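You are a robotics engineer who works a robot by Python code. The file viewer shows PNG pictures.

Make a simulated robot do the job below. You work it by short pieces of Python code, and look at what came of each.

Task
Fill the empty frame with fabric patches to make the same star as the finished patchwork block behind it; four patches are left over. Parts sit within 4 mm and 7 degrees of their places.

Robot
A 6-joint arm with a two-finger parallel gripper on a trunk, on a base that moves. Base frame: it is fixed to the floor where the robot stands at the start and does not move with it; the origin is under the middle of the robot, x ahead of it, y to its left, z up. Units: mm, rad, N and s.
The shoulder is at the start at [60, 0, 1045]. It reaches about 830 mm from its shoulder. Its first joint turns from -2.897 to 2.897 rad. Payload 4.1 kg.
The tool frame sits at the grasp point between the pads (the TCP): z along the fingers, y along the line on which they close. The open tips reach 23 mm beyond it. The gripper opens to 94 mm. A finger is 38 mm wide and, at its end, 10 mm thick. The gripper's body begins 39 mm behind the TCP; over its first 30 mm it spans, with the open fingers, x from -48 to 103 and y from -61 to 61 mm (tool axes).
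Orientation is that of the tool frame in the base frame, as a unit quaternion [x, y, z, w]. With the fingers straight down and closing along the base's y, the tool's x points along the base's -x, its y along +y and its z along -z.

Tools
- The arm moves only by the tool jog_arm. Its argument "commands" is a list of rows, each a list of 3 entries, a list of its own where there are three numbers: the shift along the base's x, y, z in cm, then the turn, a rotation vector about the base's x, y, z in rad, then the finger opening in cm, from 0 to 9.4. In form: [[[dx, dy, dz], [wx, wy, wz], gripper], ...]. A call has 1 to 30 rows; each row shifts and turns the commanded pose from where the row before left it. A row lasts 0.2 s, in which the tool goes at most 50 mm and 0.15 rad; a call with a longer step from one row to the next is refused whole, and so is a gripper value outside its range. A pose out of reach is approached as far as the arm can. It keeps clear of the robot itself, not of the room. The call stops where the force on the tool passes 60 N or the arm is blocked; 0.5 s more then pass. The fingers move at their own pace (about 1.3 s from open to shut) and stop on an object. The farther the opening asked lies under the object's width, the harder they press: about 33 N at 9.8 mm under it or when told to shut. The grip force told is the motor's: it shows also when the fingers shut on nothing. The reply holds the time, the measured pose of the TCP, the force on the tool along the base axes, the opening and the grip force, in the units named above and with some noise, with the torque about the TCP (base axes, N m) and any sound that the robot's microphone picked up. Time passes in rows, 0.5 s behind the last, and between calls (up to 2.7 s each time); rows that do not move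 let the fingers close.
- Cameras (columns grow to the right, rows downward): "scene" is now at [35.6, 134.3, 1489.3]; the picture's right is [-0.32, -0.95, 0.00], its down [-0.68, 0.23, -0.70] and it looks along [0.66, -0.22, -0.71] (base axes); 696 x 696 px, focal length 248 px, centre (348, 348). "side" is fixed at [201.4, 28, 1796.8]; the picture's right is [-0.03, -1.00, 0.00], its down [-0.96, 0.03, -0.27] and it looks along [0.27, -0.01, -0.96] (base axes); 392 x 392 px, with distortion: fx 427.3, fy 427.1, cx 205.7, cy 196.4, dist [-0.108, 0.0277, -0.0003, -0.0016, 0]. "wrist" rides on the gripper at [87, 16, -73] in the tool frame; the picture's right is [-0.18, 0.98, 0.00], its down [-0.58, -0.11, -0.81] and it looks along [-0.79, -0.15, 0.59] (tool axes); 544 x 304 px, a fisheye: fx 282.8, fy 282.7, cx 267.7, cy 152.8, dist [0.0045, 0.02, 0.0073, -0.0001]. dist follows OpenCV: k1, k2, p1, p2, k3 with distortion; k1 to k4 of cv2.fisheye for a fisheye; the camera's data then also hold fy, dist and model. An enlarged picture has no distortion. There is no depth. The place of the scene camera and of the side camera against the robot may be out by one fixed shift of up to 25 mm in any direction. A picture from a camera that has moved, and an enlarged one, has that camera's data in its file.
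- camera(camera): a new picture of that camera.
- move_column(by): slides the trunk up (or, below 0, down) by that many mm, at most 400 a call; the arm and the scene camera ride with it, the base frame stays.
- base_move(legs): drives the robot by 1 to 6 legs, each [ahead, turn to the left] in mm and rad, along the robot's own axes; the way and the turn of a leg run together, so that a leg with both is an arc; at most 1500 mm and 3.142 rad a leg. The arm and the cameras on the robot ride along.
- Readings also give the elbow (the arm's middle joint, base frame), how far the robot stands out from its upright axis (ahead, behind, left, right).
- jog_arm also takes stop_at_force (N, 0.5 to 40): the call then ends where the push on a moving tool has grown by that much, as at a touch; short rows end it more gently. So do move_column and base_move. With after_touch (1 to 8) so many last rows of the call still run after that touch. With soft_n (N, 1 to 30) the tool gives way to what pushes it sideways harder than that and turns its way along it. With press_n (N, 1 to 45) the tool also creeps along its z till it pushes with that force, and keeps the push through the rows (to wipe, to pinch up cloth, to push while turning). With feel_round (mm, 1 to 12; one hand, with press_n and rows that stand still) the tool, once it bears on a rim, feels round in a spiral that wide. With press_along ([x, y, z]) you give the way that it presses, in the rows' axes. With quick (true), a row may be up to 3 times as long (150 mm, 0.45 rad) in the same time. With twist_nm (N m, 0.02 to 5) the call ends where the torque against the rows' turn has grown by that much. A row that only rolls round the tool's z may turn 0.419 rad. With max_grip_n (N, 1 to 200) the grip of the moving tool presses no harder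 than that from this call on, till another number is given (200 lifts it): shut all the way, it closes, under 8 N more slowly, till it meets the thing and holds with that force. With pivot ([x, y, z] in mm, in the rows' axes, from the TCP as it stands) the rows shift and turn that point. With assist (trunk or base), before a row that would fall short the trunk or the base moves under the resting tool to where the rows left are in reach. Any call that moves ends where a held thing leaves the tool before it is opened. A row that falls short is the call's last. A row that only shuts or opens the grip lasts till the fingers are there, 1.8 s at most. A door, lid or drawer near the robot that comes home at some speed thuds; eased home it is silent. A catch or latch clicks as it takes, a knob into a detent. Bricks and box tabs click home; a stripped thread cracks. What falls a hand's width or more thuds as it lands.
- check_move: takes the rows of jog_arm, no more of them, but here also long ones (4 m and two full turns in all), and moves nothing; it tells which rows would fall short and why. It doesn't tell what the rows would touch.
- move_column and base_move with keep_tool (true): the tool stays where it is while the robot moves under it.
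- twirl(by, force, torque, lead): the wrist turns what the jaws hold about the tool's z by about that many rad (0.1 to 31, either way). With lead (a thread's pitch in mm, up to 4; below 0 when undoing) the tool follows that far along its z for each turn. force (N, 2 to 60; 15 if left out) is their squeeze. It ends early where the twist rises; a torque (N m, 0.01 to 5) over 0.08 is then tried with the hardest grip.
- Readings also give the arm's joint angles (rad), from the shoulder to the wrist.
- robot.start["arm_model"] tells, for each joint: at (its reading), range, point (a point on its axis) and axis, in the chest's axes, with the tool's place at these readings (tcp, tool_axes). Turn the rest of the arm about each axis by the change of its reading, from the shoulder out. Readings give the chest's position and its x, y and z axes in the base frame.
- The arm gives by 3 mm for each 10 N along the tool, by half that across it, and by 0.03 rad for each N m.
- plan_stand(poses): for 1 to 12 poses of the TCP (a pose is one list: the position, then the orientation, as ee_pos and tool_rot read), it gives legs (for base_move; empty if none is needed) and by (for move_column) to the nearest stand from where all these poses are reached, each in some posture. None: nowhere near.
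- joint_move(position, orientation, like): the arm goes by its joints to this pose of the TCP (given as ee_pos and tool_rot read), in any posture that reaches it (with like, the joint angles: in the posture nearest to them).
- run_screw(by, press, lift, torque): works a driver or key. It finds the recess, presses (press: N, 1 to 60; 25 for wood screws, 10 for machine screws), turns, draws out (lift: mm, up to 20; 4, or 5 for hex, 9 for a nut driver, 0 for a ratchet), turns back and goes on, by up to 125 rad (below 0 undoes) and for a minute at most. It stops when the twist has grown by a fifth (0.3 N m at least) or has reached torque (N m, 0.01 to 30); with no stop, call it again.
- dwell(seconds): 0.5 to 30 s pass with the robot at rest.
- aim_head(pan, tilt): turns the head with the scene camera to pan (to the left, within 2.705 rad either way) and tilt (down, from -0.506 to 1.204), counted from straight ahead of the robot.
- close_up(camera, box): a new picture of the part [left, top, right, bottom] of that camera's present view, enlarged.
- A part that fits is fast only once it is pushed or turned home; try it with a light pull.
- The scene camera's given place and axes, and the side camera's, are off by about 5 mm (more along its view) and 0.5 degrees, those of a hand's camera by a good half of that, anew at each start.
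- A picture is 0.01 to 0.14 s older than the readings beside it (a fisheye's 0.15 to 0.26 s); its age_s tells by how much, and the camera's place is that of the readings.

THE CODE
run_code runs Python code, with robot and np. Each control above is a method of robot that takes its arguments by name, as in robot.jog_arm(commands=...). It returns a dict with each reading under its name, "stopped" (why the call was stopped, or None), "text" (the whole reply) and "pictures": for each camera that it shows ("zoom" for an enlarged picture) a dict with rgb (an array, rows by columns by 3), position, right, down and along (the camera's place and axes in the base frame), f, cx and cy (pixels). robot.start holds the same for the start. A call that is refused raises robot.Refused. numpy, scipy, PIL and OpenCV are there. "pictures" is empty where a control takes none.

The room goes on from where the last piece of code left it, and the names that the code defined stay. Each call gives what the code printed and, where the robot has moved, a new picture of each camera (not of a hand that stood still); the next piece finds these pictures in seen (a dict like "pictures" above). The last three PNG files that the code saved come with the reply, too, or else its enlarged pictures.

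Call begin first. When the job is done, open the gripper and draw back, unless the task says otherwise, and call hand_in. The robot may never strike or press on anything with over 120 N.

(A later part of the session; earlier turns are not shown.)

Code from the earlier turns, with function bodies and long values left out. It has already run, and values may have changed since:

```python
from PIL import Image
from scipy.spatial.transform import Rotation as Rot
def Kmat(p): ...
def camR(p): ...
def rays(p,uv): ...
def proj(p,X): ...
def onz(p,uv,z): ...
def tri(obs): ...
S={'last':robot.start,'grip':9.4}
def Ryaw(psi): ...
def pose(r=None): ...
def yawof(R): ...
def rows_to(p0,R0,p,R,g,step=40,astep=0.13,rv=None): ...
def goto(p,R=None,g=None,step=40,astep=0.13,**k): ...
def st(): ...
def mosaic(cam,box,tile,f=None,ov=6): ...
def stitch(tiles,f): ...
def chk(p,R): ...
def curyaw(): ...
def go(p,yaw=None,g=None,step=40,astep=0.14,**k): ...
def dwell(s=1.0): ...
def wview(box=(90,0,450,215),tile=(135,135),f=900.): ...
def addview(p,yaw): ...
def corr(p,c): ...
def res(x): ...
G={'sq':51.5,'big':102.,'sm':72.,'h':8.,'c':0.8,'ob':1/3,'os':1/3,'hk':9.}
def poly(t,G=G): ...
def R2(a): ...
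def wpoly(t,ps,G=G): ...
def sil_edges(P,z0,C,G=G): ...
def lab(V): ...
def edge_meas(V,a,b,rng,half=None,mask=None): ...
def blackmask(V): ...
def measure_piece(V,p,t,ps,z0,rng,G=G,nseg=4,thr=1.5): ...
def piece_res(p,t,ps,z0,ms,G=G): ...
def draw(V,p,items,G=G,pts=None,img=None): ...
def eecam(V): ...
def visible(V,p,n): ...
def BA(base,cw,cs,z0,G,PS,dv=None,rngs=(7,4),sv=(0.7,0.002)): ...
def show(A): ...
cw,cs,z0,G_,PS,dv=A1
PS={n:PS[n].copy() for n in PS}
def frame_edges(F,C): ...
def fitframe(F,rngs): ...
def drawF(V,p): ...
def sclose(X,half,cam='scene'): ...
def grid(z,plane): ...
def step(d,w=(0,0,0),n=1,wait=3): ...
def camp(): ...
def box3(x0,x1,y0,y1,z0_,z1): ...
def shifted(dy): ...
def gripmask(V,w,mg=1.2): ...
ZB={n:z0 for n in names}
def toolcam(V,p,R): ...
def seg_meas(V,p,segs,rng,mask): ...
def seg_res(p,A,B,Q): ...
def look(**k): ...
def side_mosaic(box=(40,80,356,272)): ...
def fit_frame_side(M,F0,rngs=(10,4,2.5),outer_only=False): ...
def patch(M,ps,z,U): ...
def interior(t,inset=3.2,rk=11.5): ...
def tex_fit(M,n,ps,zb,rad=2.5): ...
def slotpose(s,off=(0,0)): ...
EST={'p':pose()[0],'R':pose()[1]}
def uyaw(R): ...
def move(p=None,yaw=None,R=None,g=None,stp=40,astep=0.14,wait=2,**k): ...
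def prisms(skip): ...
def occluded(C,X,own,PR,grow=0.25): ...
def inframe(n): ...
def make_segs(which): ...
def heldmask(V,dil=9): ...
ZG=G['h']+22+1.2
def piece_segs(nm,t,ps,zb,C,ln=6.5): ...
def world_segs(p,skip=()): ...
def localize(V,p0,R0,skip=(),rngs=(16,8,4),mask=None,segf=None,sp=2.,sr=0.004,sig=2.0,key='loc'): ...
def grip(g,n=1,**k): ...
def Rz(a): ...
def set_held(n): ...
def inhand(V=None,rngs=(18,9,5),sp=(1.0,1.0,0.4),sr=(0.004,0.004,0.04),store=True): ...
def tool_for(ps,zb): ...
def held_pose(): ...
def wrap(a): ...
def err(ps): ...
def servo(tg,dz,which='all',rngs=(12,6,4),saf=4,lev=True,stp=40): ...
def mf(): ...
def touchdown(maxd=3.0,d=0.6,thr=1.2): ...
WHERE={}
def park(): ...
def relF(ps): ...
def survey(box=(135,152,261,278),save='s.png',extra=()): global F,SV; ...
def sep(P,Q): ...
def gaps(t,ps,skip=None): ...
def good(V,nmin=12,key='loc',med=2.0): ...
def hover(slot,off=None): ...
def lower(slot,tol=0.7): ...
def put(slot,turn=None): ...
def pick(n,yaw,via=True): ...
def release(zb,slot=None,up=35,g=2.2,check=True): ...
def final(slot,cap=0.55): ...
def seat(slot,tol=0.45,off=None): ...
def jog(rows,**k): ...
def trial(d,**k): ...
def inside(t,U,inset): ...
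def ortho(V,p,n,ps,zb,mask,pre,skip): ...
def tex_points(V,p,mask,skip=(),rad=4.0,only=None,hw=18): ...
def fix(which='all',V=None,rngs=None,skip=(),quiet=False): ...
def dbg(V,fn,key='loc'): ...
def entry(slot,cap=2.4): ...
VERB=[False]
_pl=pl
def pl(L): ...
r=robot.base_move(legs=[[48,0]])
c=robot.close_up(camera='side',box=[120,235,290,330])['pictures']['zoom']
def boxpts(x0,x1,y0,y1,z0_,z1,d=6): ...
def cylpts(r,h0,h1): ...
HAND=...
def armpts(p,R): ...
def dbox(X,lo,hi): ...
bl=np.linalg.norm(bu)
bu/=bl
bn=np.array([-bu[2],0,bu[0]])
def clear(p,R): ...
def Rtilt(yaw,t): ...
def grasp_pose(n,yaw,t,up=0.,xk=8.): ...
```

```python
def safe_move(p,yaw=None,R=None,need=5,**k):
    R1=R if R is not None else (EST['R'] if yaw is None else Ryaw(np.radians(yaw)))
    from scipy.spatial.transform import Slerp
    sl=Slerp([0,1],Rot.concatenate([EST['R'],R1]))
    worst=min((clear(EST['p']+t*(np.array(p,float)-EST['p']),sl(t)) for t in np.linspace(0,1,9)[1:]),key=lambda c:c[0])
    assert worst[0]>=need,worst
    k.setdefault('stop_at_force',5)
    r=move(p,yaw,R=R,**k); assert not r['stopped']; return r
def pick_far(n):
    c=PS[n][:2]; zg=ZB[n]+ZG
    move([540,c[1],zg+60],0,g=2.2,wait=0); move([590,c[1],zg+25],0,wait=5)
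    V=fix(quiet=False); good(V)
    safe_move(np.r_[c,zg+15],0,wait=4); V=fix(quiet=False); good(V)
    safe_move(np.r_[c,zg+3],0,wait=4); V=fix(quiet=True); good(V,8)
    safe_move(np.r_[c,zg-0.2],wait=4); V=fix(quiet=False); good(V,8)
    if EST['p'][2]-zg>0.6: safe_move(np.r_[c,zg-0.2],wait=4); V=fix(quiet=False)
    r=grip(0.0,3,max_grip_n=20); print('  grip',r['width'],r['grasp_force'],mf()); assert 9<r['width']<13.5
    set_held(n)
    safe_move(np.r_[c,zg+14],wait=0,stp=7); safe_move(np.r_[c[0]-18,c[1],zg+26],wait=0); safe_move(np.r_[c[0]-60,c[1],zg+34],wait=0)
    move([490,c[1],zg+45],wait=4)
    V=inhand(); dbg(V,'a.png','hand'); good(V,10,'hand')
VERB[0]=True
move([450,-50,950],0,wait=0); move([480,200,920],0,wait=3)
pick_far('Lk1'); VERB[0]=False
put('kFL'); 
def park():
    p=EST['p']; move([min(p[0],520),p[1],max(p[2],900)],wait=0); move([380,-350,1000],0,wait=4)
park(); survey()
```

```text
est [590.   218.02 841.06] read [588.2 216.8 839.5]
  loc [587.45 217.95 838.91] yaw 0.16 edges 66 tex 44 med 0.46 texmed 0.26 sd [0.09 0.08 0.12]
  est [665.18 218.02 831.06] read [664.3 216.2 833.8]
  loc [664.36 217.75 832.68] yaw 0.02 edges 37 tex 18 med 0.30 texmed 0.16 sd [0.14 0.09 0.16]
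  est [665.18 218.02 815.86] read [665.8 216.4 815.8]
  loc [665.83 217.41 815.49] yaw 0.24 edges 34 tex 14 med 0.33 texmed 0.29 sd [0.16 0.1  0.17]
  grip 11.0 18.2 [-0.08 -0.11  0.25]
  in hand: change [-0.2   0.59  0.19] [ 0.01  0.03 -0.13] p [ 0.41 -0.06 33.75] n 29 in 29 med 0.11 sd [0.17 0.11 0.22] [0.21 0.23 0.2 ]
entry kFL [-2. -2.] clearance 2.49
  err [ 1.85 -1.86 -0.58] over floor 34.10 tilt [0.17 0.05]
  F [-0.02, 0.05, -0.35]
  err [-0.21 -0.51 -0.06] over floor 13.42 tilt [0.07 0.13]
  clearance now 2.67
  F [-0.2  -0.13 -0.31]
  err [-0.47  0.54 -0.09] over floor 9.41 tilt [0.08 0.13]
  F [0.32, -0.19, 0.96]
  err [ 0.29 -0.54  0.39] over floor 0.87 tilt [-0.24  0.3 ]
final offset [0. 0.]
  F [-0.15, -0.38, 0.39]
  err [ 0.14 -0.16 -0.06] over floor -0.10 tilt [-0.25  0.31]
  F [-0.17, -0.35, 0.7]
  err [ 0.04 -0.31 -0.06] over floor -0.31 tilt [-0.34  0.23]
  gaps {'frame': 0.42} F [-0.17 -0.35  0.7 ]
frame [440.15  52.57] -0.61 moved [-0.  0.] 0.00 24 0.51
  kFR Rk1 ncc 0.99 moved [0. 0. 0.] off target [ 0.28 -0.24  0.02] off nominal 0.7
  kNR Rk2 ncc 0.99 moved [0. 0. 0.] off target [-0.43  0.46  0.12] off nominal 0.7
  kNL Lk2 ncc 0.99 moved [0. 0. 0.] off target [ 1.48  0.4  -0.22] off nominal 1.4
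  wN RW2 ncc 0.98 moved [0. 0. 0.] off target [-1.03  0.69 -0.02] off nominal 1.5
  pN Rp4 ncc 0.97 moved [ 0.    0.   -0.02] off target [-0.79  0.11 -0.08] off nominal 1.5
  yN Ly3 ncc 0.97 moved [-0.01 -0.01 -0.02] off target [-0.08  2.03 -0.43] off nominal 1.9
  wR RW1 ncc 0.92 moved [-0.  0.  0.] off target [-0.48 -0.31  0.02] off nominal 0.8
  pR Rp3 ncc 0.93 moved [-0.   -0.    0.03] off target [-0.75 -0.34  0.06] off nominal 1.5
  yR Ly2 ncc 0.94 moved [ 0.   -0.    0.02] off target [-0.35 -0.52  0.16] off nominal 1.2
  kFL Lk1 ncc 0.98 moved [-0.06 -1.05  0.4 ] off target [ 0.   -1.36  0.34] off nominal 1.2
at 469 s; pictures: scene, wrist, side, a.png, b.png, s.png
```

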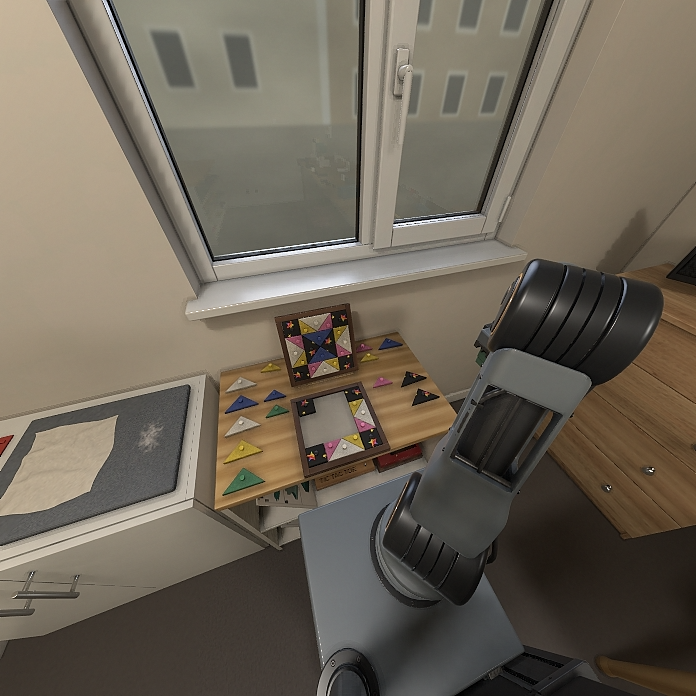

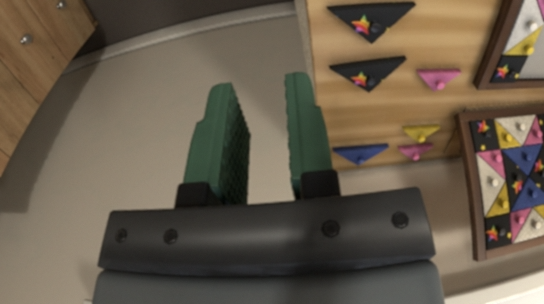

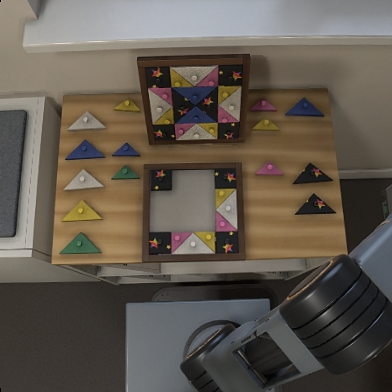

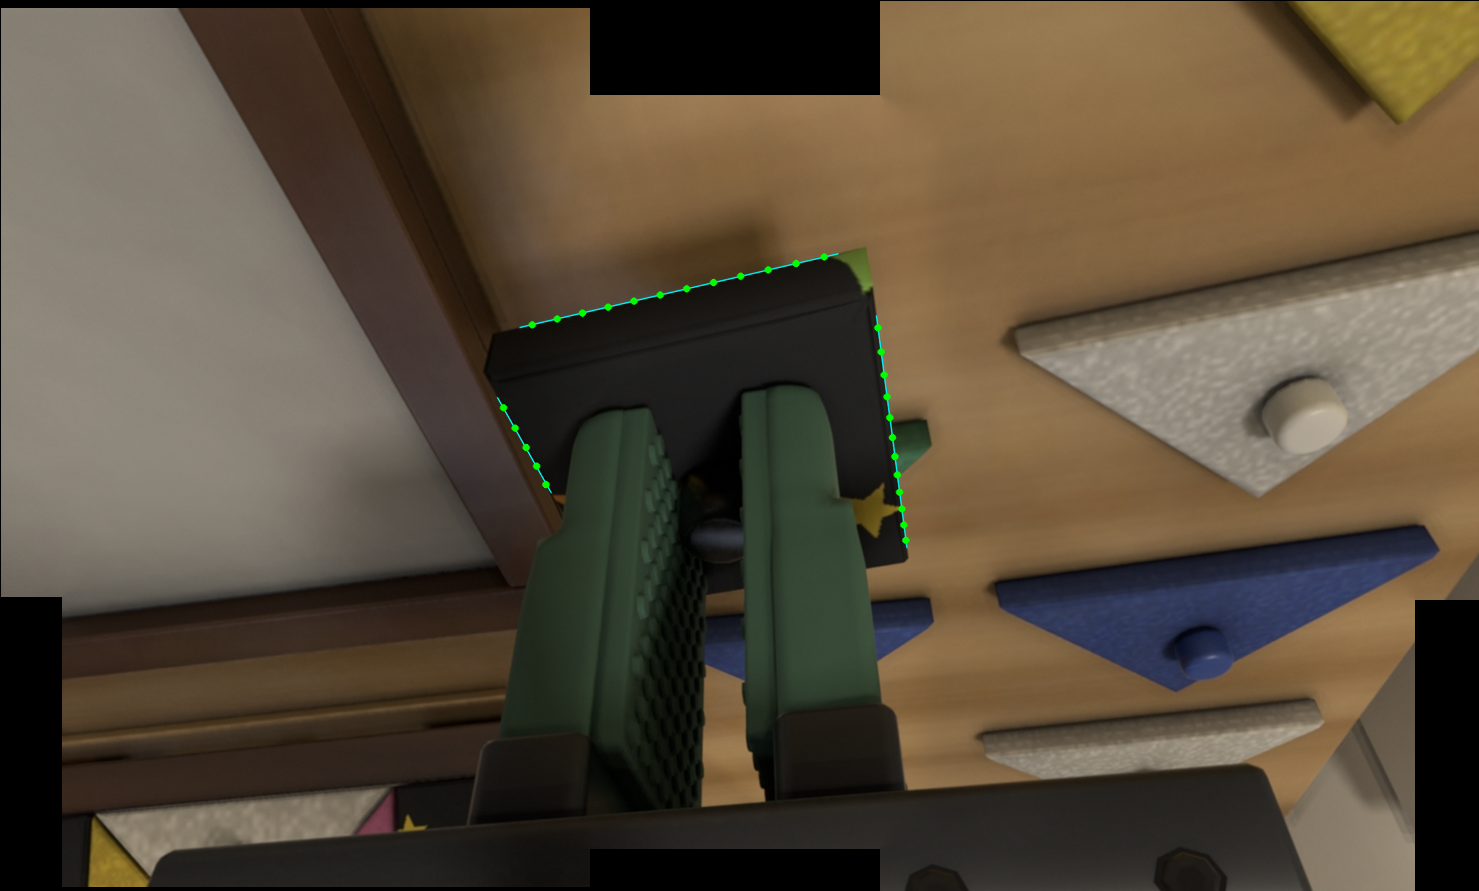

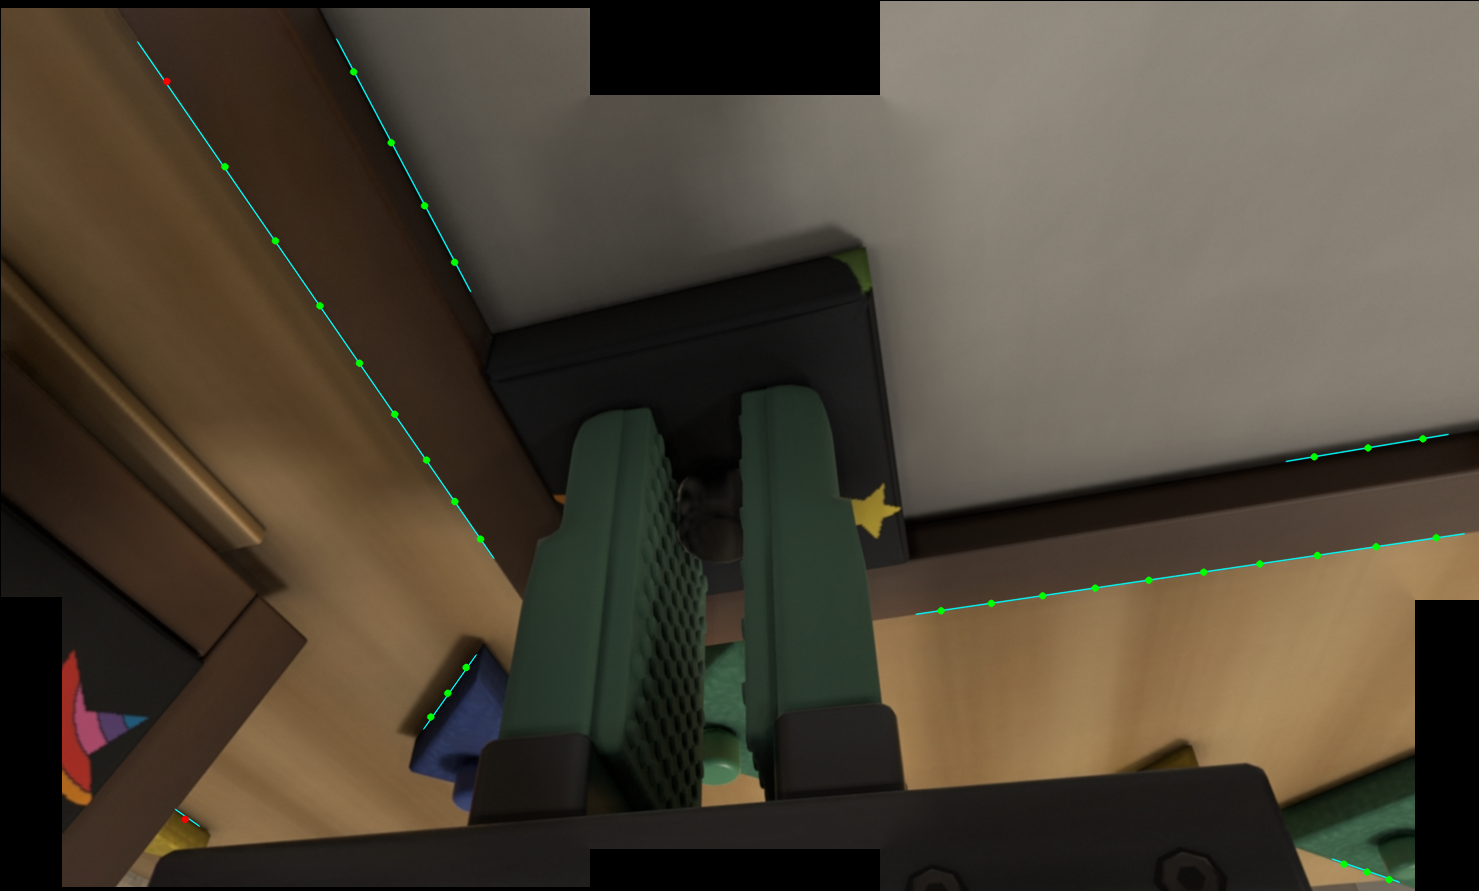

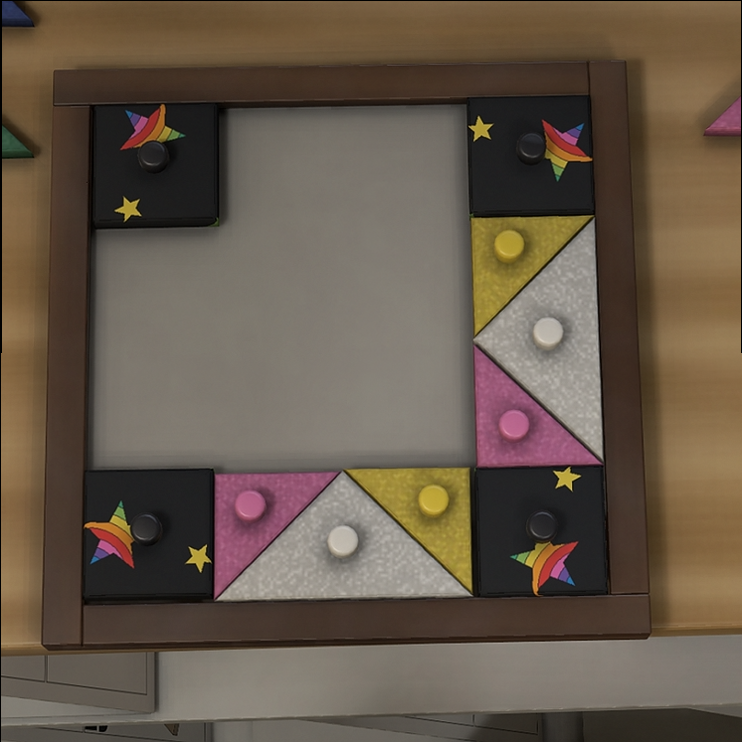

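```python
def nudge(slot,d,yaw,extra=2):
    n=WHERE[slot]; c=PS[n][:2]; d=np.array(d,float); u=d/np.linalg.norm(d); zg=ZB[n]+ZG+0.8
    move(np.r_[c,zg+50],yaw,g=2.2,wait=0); move(np.r_[c,zg+16],yaw,wait=5); V=fix(quiet=True); good(V)
    r=move(np.r_[c+u*2.5,zg],wait=4,stop_at_force=3); assert not r['stopped']; V=fix(quiet=True); good(V)
    tgt=np.r_[c+u*5.0+d,zg]
    for i in range(extra+1):
        r=move(tgt,wait=5,stop_at_force=3); f=-mf()[:2]@u; V=fix(quiet=True,skip=(n,)); print('  pushed to',(EST['p'][:2]-c)@u-5,'force %.2f'%f)
        if f>0.7 or r['stopped']: break
        tgt=tgt+np.r_[u*0.4,0]
    PS[n][:2]=c+d
    move(EST['p']-np.r_[u*4,0],wait=0); move(EST['p']+[0,0,10],stp=10,wait=0); move(EST['p']+[0,0,35],wait=0)
nudge('kFL',(0,1.7),0)
nudge('kNL',(-1.8,0),90)
park(); survey()
```

```text
pushed to 1.5314582883251546 force 0.07
  pushed to 1.8522189038682484 force 1.15
  pushed to 2.1545348788122283 force 0.49
  pushed to 1.5507022371637618 force -0.21
  pushed to 2.4329232500004423 force 1.29
frame [440.13  52.6 ] -0.60 moved [-0.02  0.03] 0.01 24 0.51
  kFR Rk1 ncc 0.99 moved [-0.02  0.03  0.04] off target [ 0.28 -0.24  0.05] off nominal 0.6
  kNR Rk2 ncc 0.99 moved [-0.01  0.01  0.  ] off target [-0.43  0.45  0.11] off nominal 0.7
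  kNL Lk2 ncc 0.99 moved [-0.21  0.34  0.2 ] off target [-0.51  0.71 -0.03] off nominal 1.1
  wN RW2 ncc 0.98 moved [-0.02  0.02  0.  ] off target [-1.04  0.69 -0.03] off nominal 1.5
  pN Rp4 ncc 0.97 moved [-0.02  0.01  0.02] off target [-0.78  0.1  -0.08] off nominal 1.5
  yN Ly3 ncc 0.97 moved [-0.02  0.02  0.01] off target [-0.08  2.03 -0.42] off nominal 1.9
  wR RW1 ncc 0.92 moved [-0.01  0.02 -0.01] off target [-0.48 -0.32  0.01] off nominal 0.8
  pR Rp3 ncc 0.93 moved [-0.01  0.02 -0.02] off target [-0.76 -0.34  0.04] off nominal 1.5
  yR Ly2 ncc 0.94 moved [-0.02  0.02 -0.  ] off target [-0.36 -0.53  0.16] off nominal 1.2
  kFL Lk1 ncc 0.98 moved [ 0.04  0.13 -0.25] off target [0.05 0.44 0.08] off nominal 0.7
at 495 s; pictures: scene, wrist, side, s.png
```

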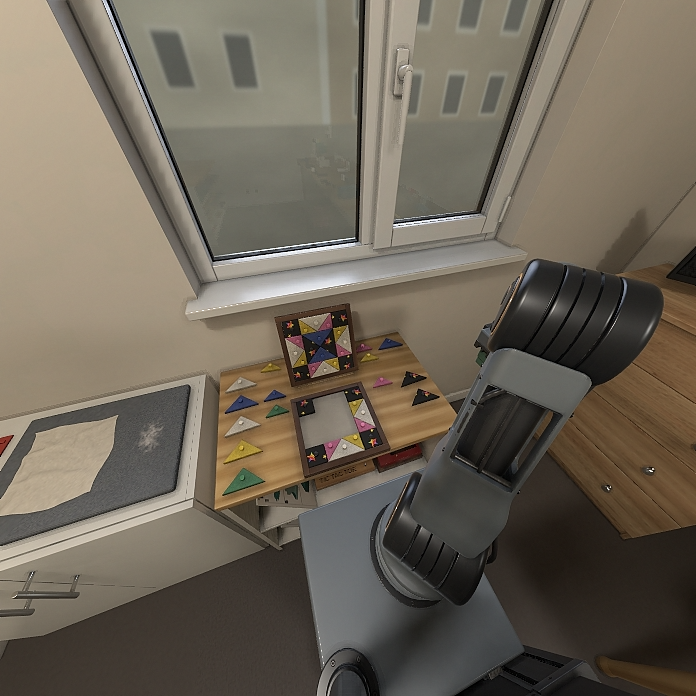

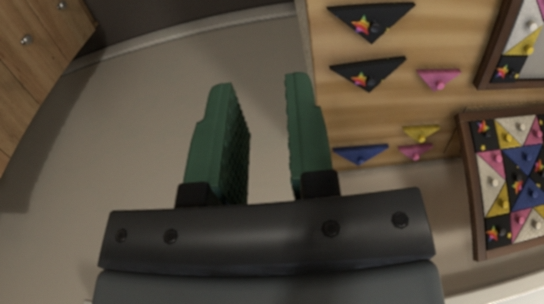

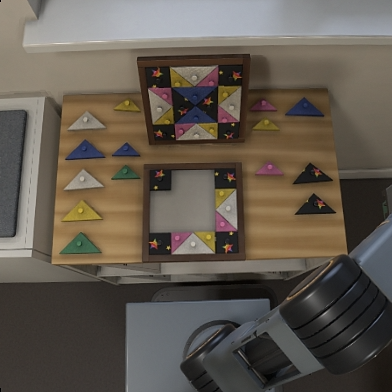

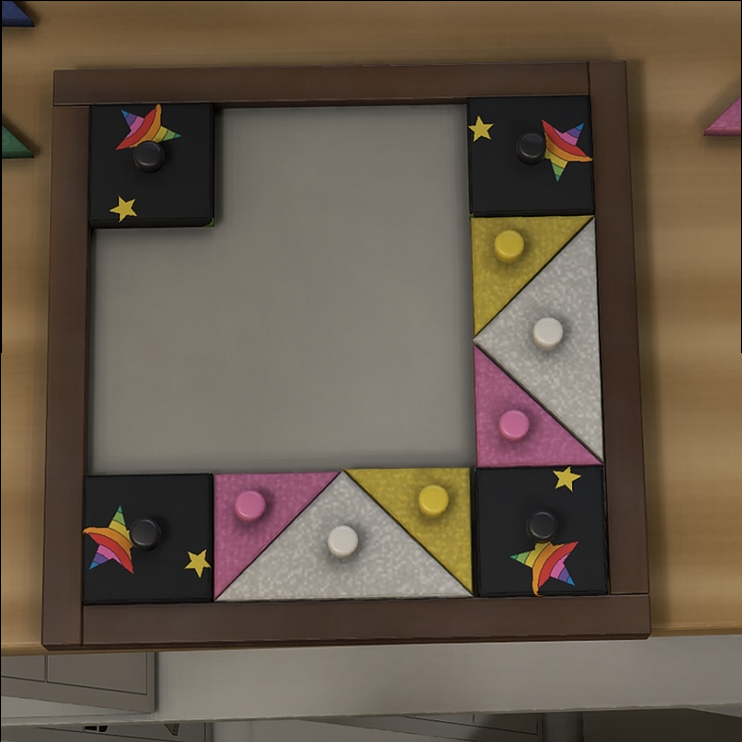

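```python
move([450,-50,950],0,wait=0); move([480,250,920],0,wait=0)
pick('LW2',0); put('wL'); park(); survey()
pick('Rp2',0); put('pL'); park(); survey()
```

```text
grip 10.9 19.2 [-0.13  0.02  0.27]
  before grip:  in hand: change [ 0.44 -0.28 -0.4 ] [ 0.02 -0.   -0.03] p [ 0.77 -0.32 33.62] n 39 in 34 med 0.21 sd [0.16 0.19 0.19] [0.22 0.2  0.18]
  in hand: change [-1.53  0.26  0.54] [-0.04  0.06 -0.04] p [-1.2   0.21 34.56] n 41 in 38 med 0.62 sd [0.19 0.2  0.2 ] [0.22 0.22 0.2 ]
entry wL [-0.25 -1.75] clearance 2.15
  err [-0.03 -0.47  0.18] over floor 32.80 tilt [ 0.16 -0.04]
  F [-0.24, -0.28, -0.33]
  err [ 0.29  0.55 -0.3 ] over floor 13.90 tilt [ 0.23 -0.11]
  clearance now 1.52
  F [0.08 0.1  0.1 ]
  err [-0.06  0.63 -0.31] over floor 7.96 tilt [ 0.23 -0.11]
  F [0.09, 0.28, 0.04]
  err [-0.14  0.29  0.22] over floor 1.58 tilt [ 0.21 -0.11]
final offset [0. 0.]
  F [0.02, -0.26, 0.06]
  err [-0.07 -0.03  0.21] over floor 1.48 tilt [0.19 0.03]
  F [-0.26, -0.2, 0.51]
  err [-0.12  0.06 -0.3 ] over floor -0.41 tilt [0.18 0.11]
  gaps {'frame': 0.27, 'kNL': 2.39, 'kFL': 1.94} F [-0.26 -0.2   0.51]
frame [440.13  52.6 ] -0.60 moved [-0. -0.] 0.00 24 0.51
  kFR Rk1 ncc 0.99 moved [0. 0. 0.] off target [ 0.28 -0.24  0.05] off nominal 0.7
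  kNR Rk2 ncc 0.99 moved [0. 0. 0.] off target [-0.43  0.46  0.11] off nominal 0.7
  kNL Lk2 ncc 0.99 moved [-0.   -0.   -0.01] off target [-0.5   0.71 -0.04] off nominal 1.1
  wN RW2 ncc 0.98 moved [ 0.   -0.    0.01] off target [-1.03  0.7  -0.03] off nominal 1.5
  pN Rp4 ncc 0.97 moved [0. 0. 0.] off target [-0.78  0.11 -0.08] off nominal 1.5
  yN Ly3 ncc 0.97 moved [ 0.   -0.    0.01] off target [-0.07  2.03 -0.42] off nominal 1.9
  wR RW1 ncc 0.92 moved [ 0.   -0.   -0.01] off target [-0.47 -0.32  0.  ] off nominal 0.8
  pR Rp3 ncc 0.93 moved [-0.   -0.   -0.01] off target [-0.75 -0.34  0.02] off nominal 1.5
  yR Ly2 ncc 0.95 moved [-0.    0.    0.01] off target [-0.36 -0.53  0.16] off nominal 1.2
  kFL Lk1 ncc 0.98 moved [-0.   -0.   -0.01] off target [0.05 0.44 0.07] off nominal 0.7
  wL LW2 ncc 0.95 moved [-0.28  0.78  0.09] off target [-0.4   0.84 -0.21] off nominal 1.2
  grip 10.9 19.6 [ 0.09 -0.14  0.05]
  before grip:  in hand: change [-0.19  0.45  0.14] [0.   0.02 0.15] p [-0.92  0.9  34.02] n 21 in 21 med 0.10 sd [0.27 0.25 0.33] [0.23 0.22 0.25]
  in hand: change [-0.18 -0.13  0.28] [-0.02  0.03  0.17] p [-0.91  0.32 34.16] n 24 in 24 med 0.13 sd [0.25 0.22 0.28] [0.23 0.23 0.26]
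entry pL [-1.75 -2.75] clearance 2.47
  err [-1.18  2.71  0.06] over floor 33.40 tilt [-0.21  0.02]
  F [0.09, -0.05, 0.0]
  err [ 0.74 -0.42  0.17] over floor 13.77 tilt [ 0.33 -0.18]
  clearance now 1.80
  F [ 0.21  0.15 -0.18]
  err [ 1.2  -0.78  0.18] over floor 7.97 tilt [ 0.3  -0.28]
  F [-0.12, -0.03, -0.09]
  err [ 0.02 -0.27  0.18] over floor 1.78 tilt [ 0.31 -0.28]
final offset [0. 0.]
  F [-0.07, -0.01, -0.2]
  err [-0.3   0.32 -0.38] over floor 1.70 tilt [ 0.35 -0.2 ]
  F [0.01, 0.12, 1.03]
  err [-0.57 -0.23  0.07] over floor 0.11 tilt [ 0.17 -0.11]
  F [-0.13, 0.12, 0.76]
  err [ 0.38 -0.63  0.07] over floor -0.11 tilt [ 0.2  -0.11]
  F [-0.27, 0.2, 0.36]
  err [ 0.39 -0.64  0.07] over floor -0.12 tilt [ 0.2  -0.11]
  F [-0.08, 0.19, 0.43]
  err [-0.59 -0.25  0.06] over floor -0.21 tilt [ 0.34 -0.05]
  gaps {'frame': 1.16, 'kFL': 1.39, 'wL': 1.48} F [-0.08  0.19  0.43]
frame [440.14  52.61] -0.60 moved [0.01 0.02] 0.00 24 0.50
  kFR Rk1 ncc 0.99 moved [ 0.    0.01 -0.  ] off target [ 0.27 -0.25  0.05] off nominal 0.7
  kNR Rk2 ncc 0.99 moved [ 0.    0.01 -0.  ] off target [-0.44  0.46  0.11] off nominal 0.7
  kNL Lk2 ncc 0.99 moved [-0.    0.01  0.01] off target [-0.51  0.71 -0.03] off nominal 1.2
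  wN RW2 ncc 0.98 moved [ 0.    0.01 -0.01] off target [-1.04  0.7  -0.04] off nominal 1.5
  pN Rp4 ncc 0.97 moved [0.   0.02 0.01] off target [-0.78  0.11 -0.07] off nominal 1.5
  yN Ly3 ncc 0.97 moved [ 0.    0.01 -0.  ] off target [-0.08  2.03 -0.43] off nominal 1.9
  wR RW1 ncc 0.92 moved [0.   0.02 0.01] off target [-0.49 -0.31  0.  ] off nominal 0.8
  pR Rp3 ncc 0.93 moved [0.   0.01 0.02] off target [-0.77 -0.34  0.04] off nominal 1.5
  yR Ly2 ncc 0.94 moved [-0.    0.01 -0.02] off target [-0.38 -0.54  0.14] off nominal 1.2
  kFL Lk1 ncc 0.98 moved [ 0.46 -0.07  0.12] off target [0.5  0.35 0.18] off nominal 0.9
  wL LW2 ncc 0.95 moved [0.   0.02 0.01] off target [-0.41  0.84 -0.2 ] off nominal 1.2
  pL Rp2 ncc 0.89 moved [0.62 1.17 0.03] off target [0.01 0.9  0.09] off nominal 1.6
at 554 s; pictures: scene, wrist, side, a.png, b.png, s.png
```

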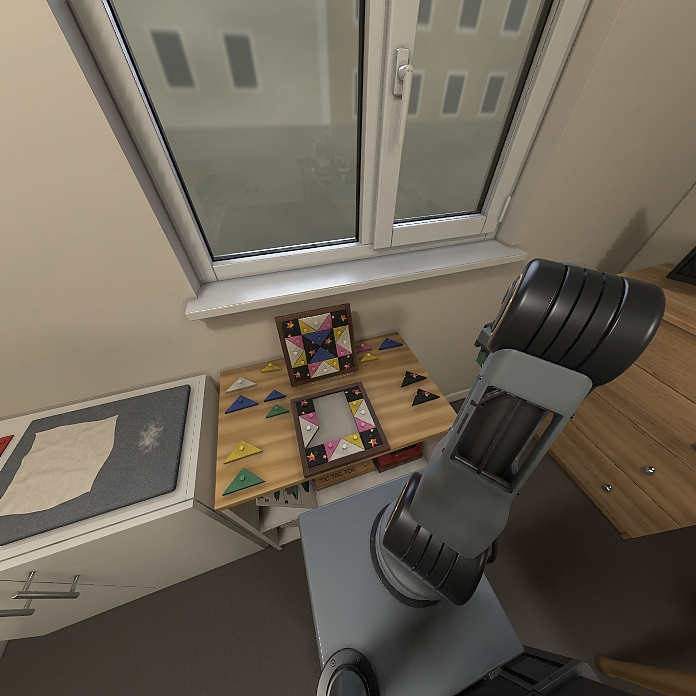

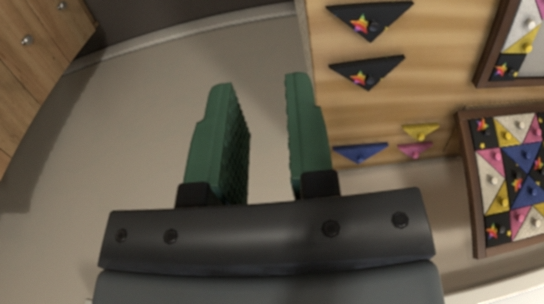

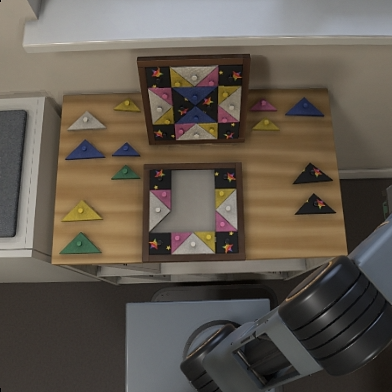

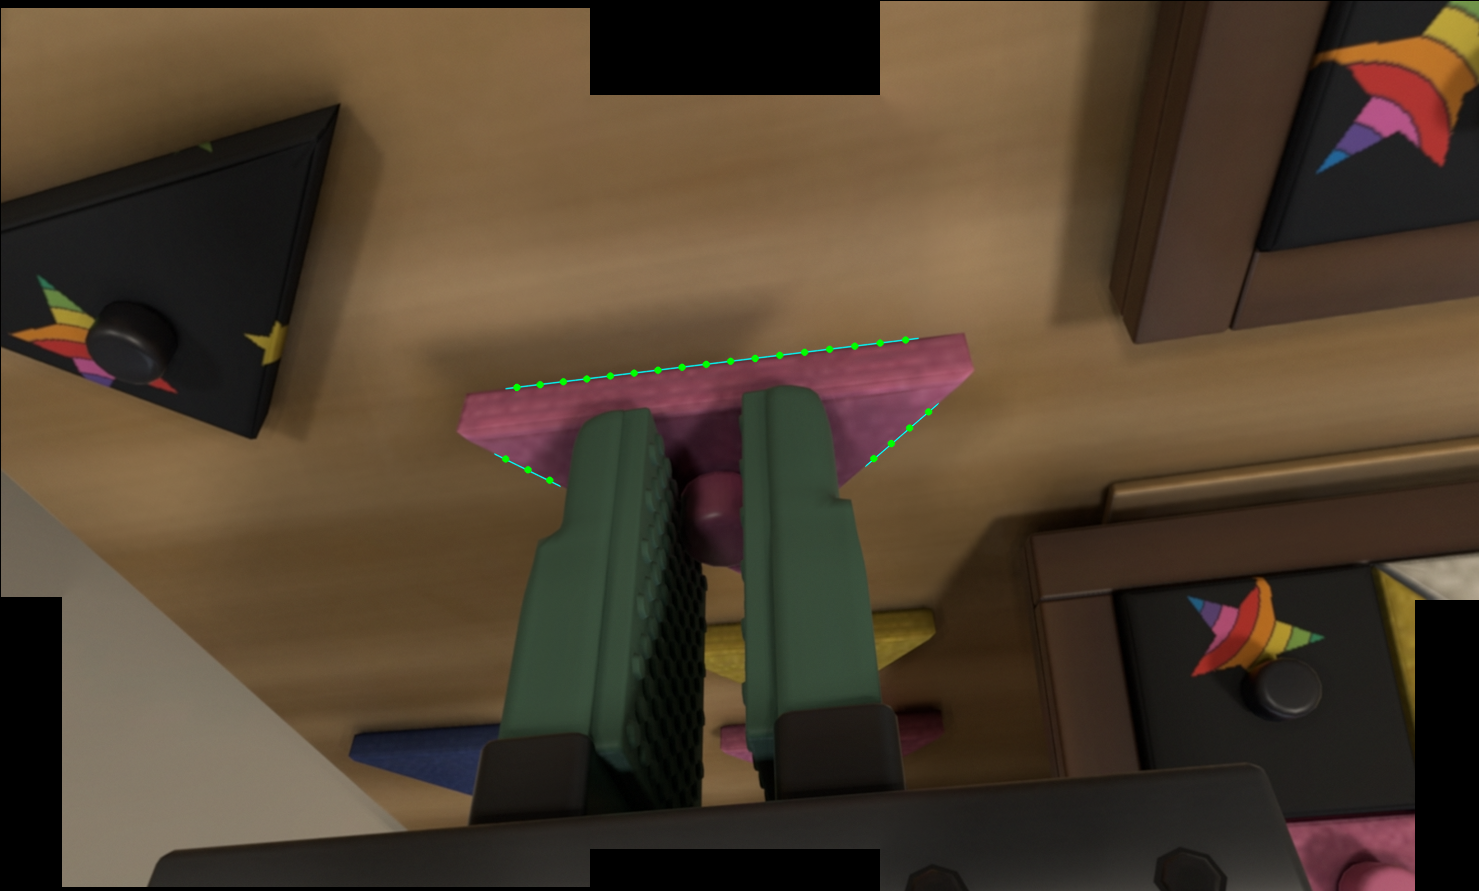

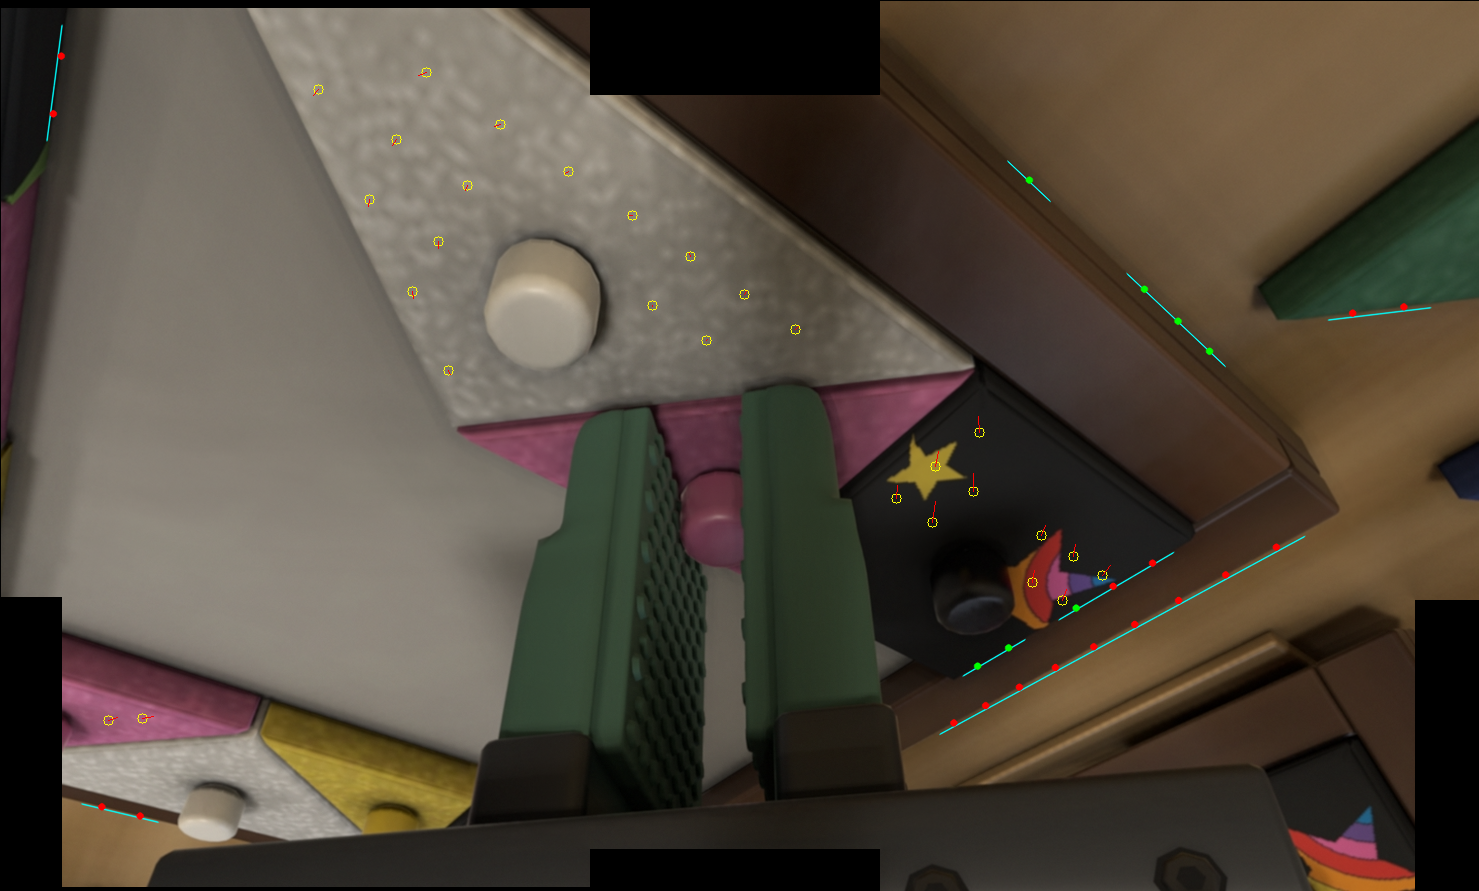

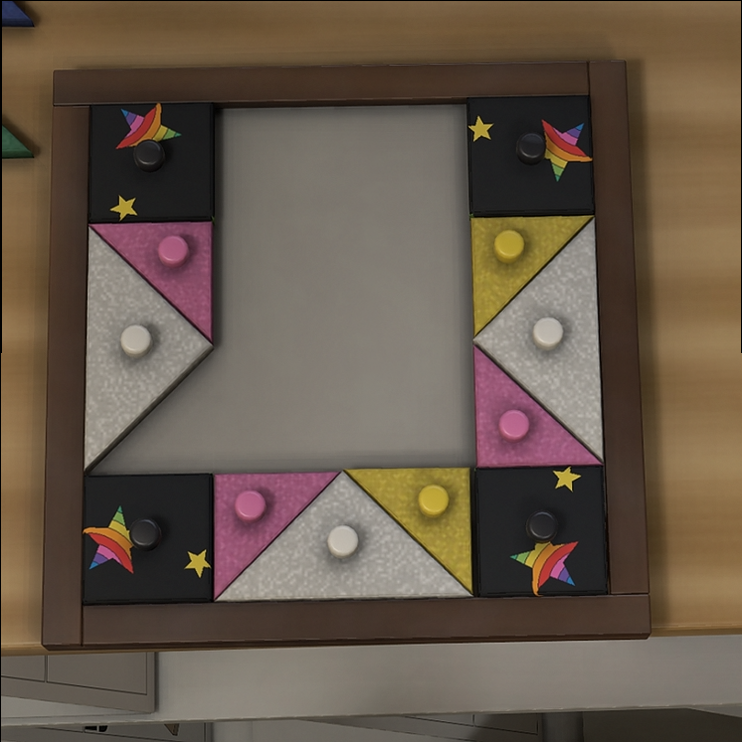

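```python
VERB[0]=True; pick_far('Ry'); VERB[0]=False
put('yL'); park(); survey()
```

```text
est [ 590.   -138.25  841.06] read [ 589.3 -134.7  845. ]
  loc [ 588.49 -135.2   843.23] yaw -0.32 edges 17 tex 1 med 0.96 texmed 0.74 sd [0.34 0.39 0.35]
  est [ 665.08 -138.25  831.06] read [ 665.4 -140.   830.4]
  loc [ 665.05 -138.57  830.23] yaw 0.28 edges 27 tex 20 med 0.36 texmed 0.10 sd [0.25 0.2  0.24]
  est [ 665.08 -138.25  815.86] read [ 666.3 -138.3  815.2]
  loc [ 665.94 -138.07  815.49] yaw -0.19 edges 25 tex 19 med 0.41 texmed 0.15 sd [0.24 0.22 0.23]
  grip 11.2 18.0 [-0.02 -0.16  0.36]
  in hand: change [-0.15  0.21  0.1 ] [ 0.    0.01 -0.24] p [ 0.71  0.43 33.67] n 24 in 24 med 0.05 sd [0.24 0.22 0.27] [0.23 0.23 0.25]
entry yL [ 1.25 -3.  ] clearance 2.49
  err [ 1.55 -1.1   0.33] over floor 33.58 tilt [0.27 0.03]
  F [0.1, 0.25, -0.03]
  err [-0.76 -0.13 -0.41] over floor 14.35 tilt [-0.38  0.18]
  clearance now 1.68
  F [ 0.02  0.   -0.42]
  err [-0.28 -0.18 -0.41] over floor 7.42 tilt [-0.37  0.18]
  F [0.22, 0.06, -0.1]
  err [-0.67 -0.5   0.14] over floor 1.56 tilt [-0.29  0.22]
final offset [0. 0.]
  F [0.14, 0.01, -0.23]
  err [-0.01  0.15  0.13] over floor 1.37 tilt [-0.29  0.22]
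  F [0.05, -0.03, -0.01]
  err [ 0.05 -0.42  0.13] over floor 0.28 tilt [-0.29  0.22]
  gaps {'frame': 1.37, 'kNL': 1.21, 'pN': 2.01, 'wL': 1.47, 'pL': 3.18} F [ 0.05 -0.03 -0.01]
frame [440.14  52.62] -0.60 moved [0. 0.] 0.00 24 0.50
  kFR Rk1 ncc 0.99 moved [0. 0. 0.] off target [ 0.26 -0.25  0.05] off nominal 0.6
  kNR Rk2 ncc 0.99 moved [-0. -0. -0.] off target [-0.45  0.46  0.1 ] off nominal 0.7
  kNL Lk2 ncc 0.99 moved [0. 0. 0.] off target [-0.51  0.71 -0.03] off nominal 1.2
  wN RW2 ncc 0.98 moved [ 0. -0.  0.] off target [-1.04  0.69 -0.03] off nominal 1.5
  pN Rp4 ncc 0.97 moved [ 0.   -0.01  0.01] off target [-0.78  0.1  -0.06] off nominal 1.5
  yN Ly3 ncc 0.97 moved [0.   0.   0.02] off target [-0.08  2.03 -0.41] off nominal 1.9
  wR RW1 ncc 0.92 moved [-0. -0.  0.] off target [-0.49 -0.31  0.01] off nominal 0.8
  pR Rp3 ncc 0.93 moved [ 0.    0.01 -0.04] off target [-0.77 -0.33  0.  ] off nominal 1.5
  yR Ly2 ncc 0.94 moved [0.   0.   0.01] off target [-0.38 -0.54  0.15] off nominal 1.2
  kFL Lk1 ncc 0.98 moved [ 0.   -0.01 -0.  ] off target [0.5  0.34 0.18] off nominal 0.9
  wL LW2 ncc 0.95 moved [0.04 0.03 0.02] off target [-0.37  0.86 -0.18] off nominal 1.3
  pL Rp2 ncc 0.89 moved [0.01 0.01 0.03] off target [0.02 0.91 0.11] off nominal 1.6
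  yL Ry ncc 0.86 moved [ 0.56  0.99 -0.26] off target [ 0.61  0.57 -0.13] off nominal 1.3
at 591 s; pictures: scene, wrist, side, a.png, b.png, s.png
```

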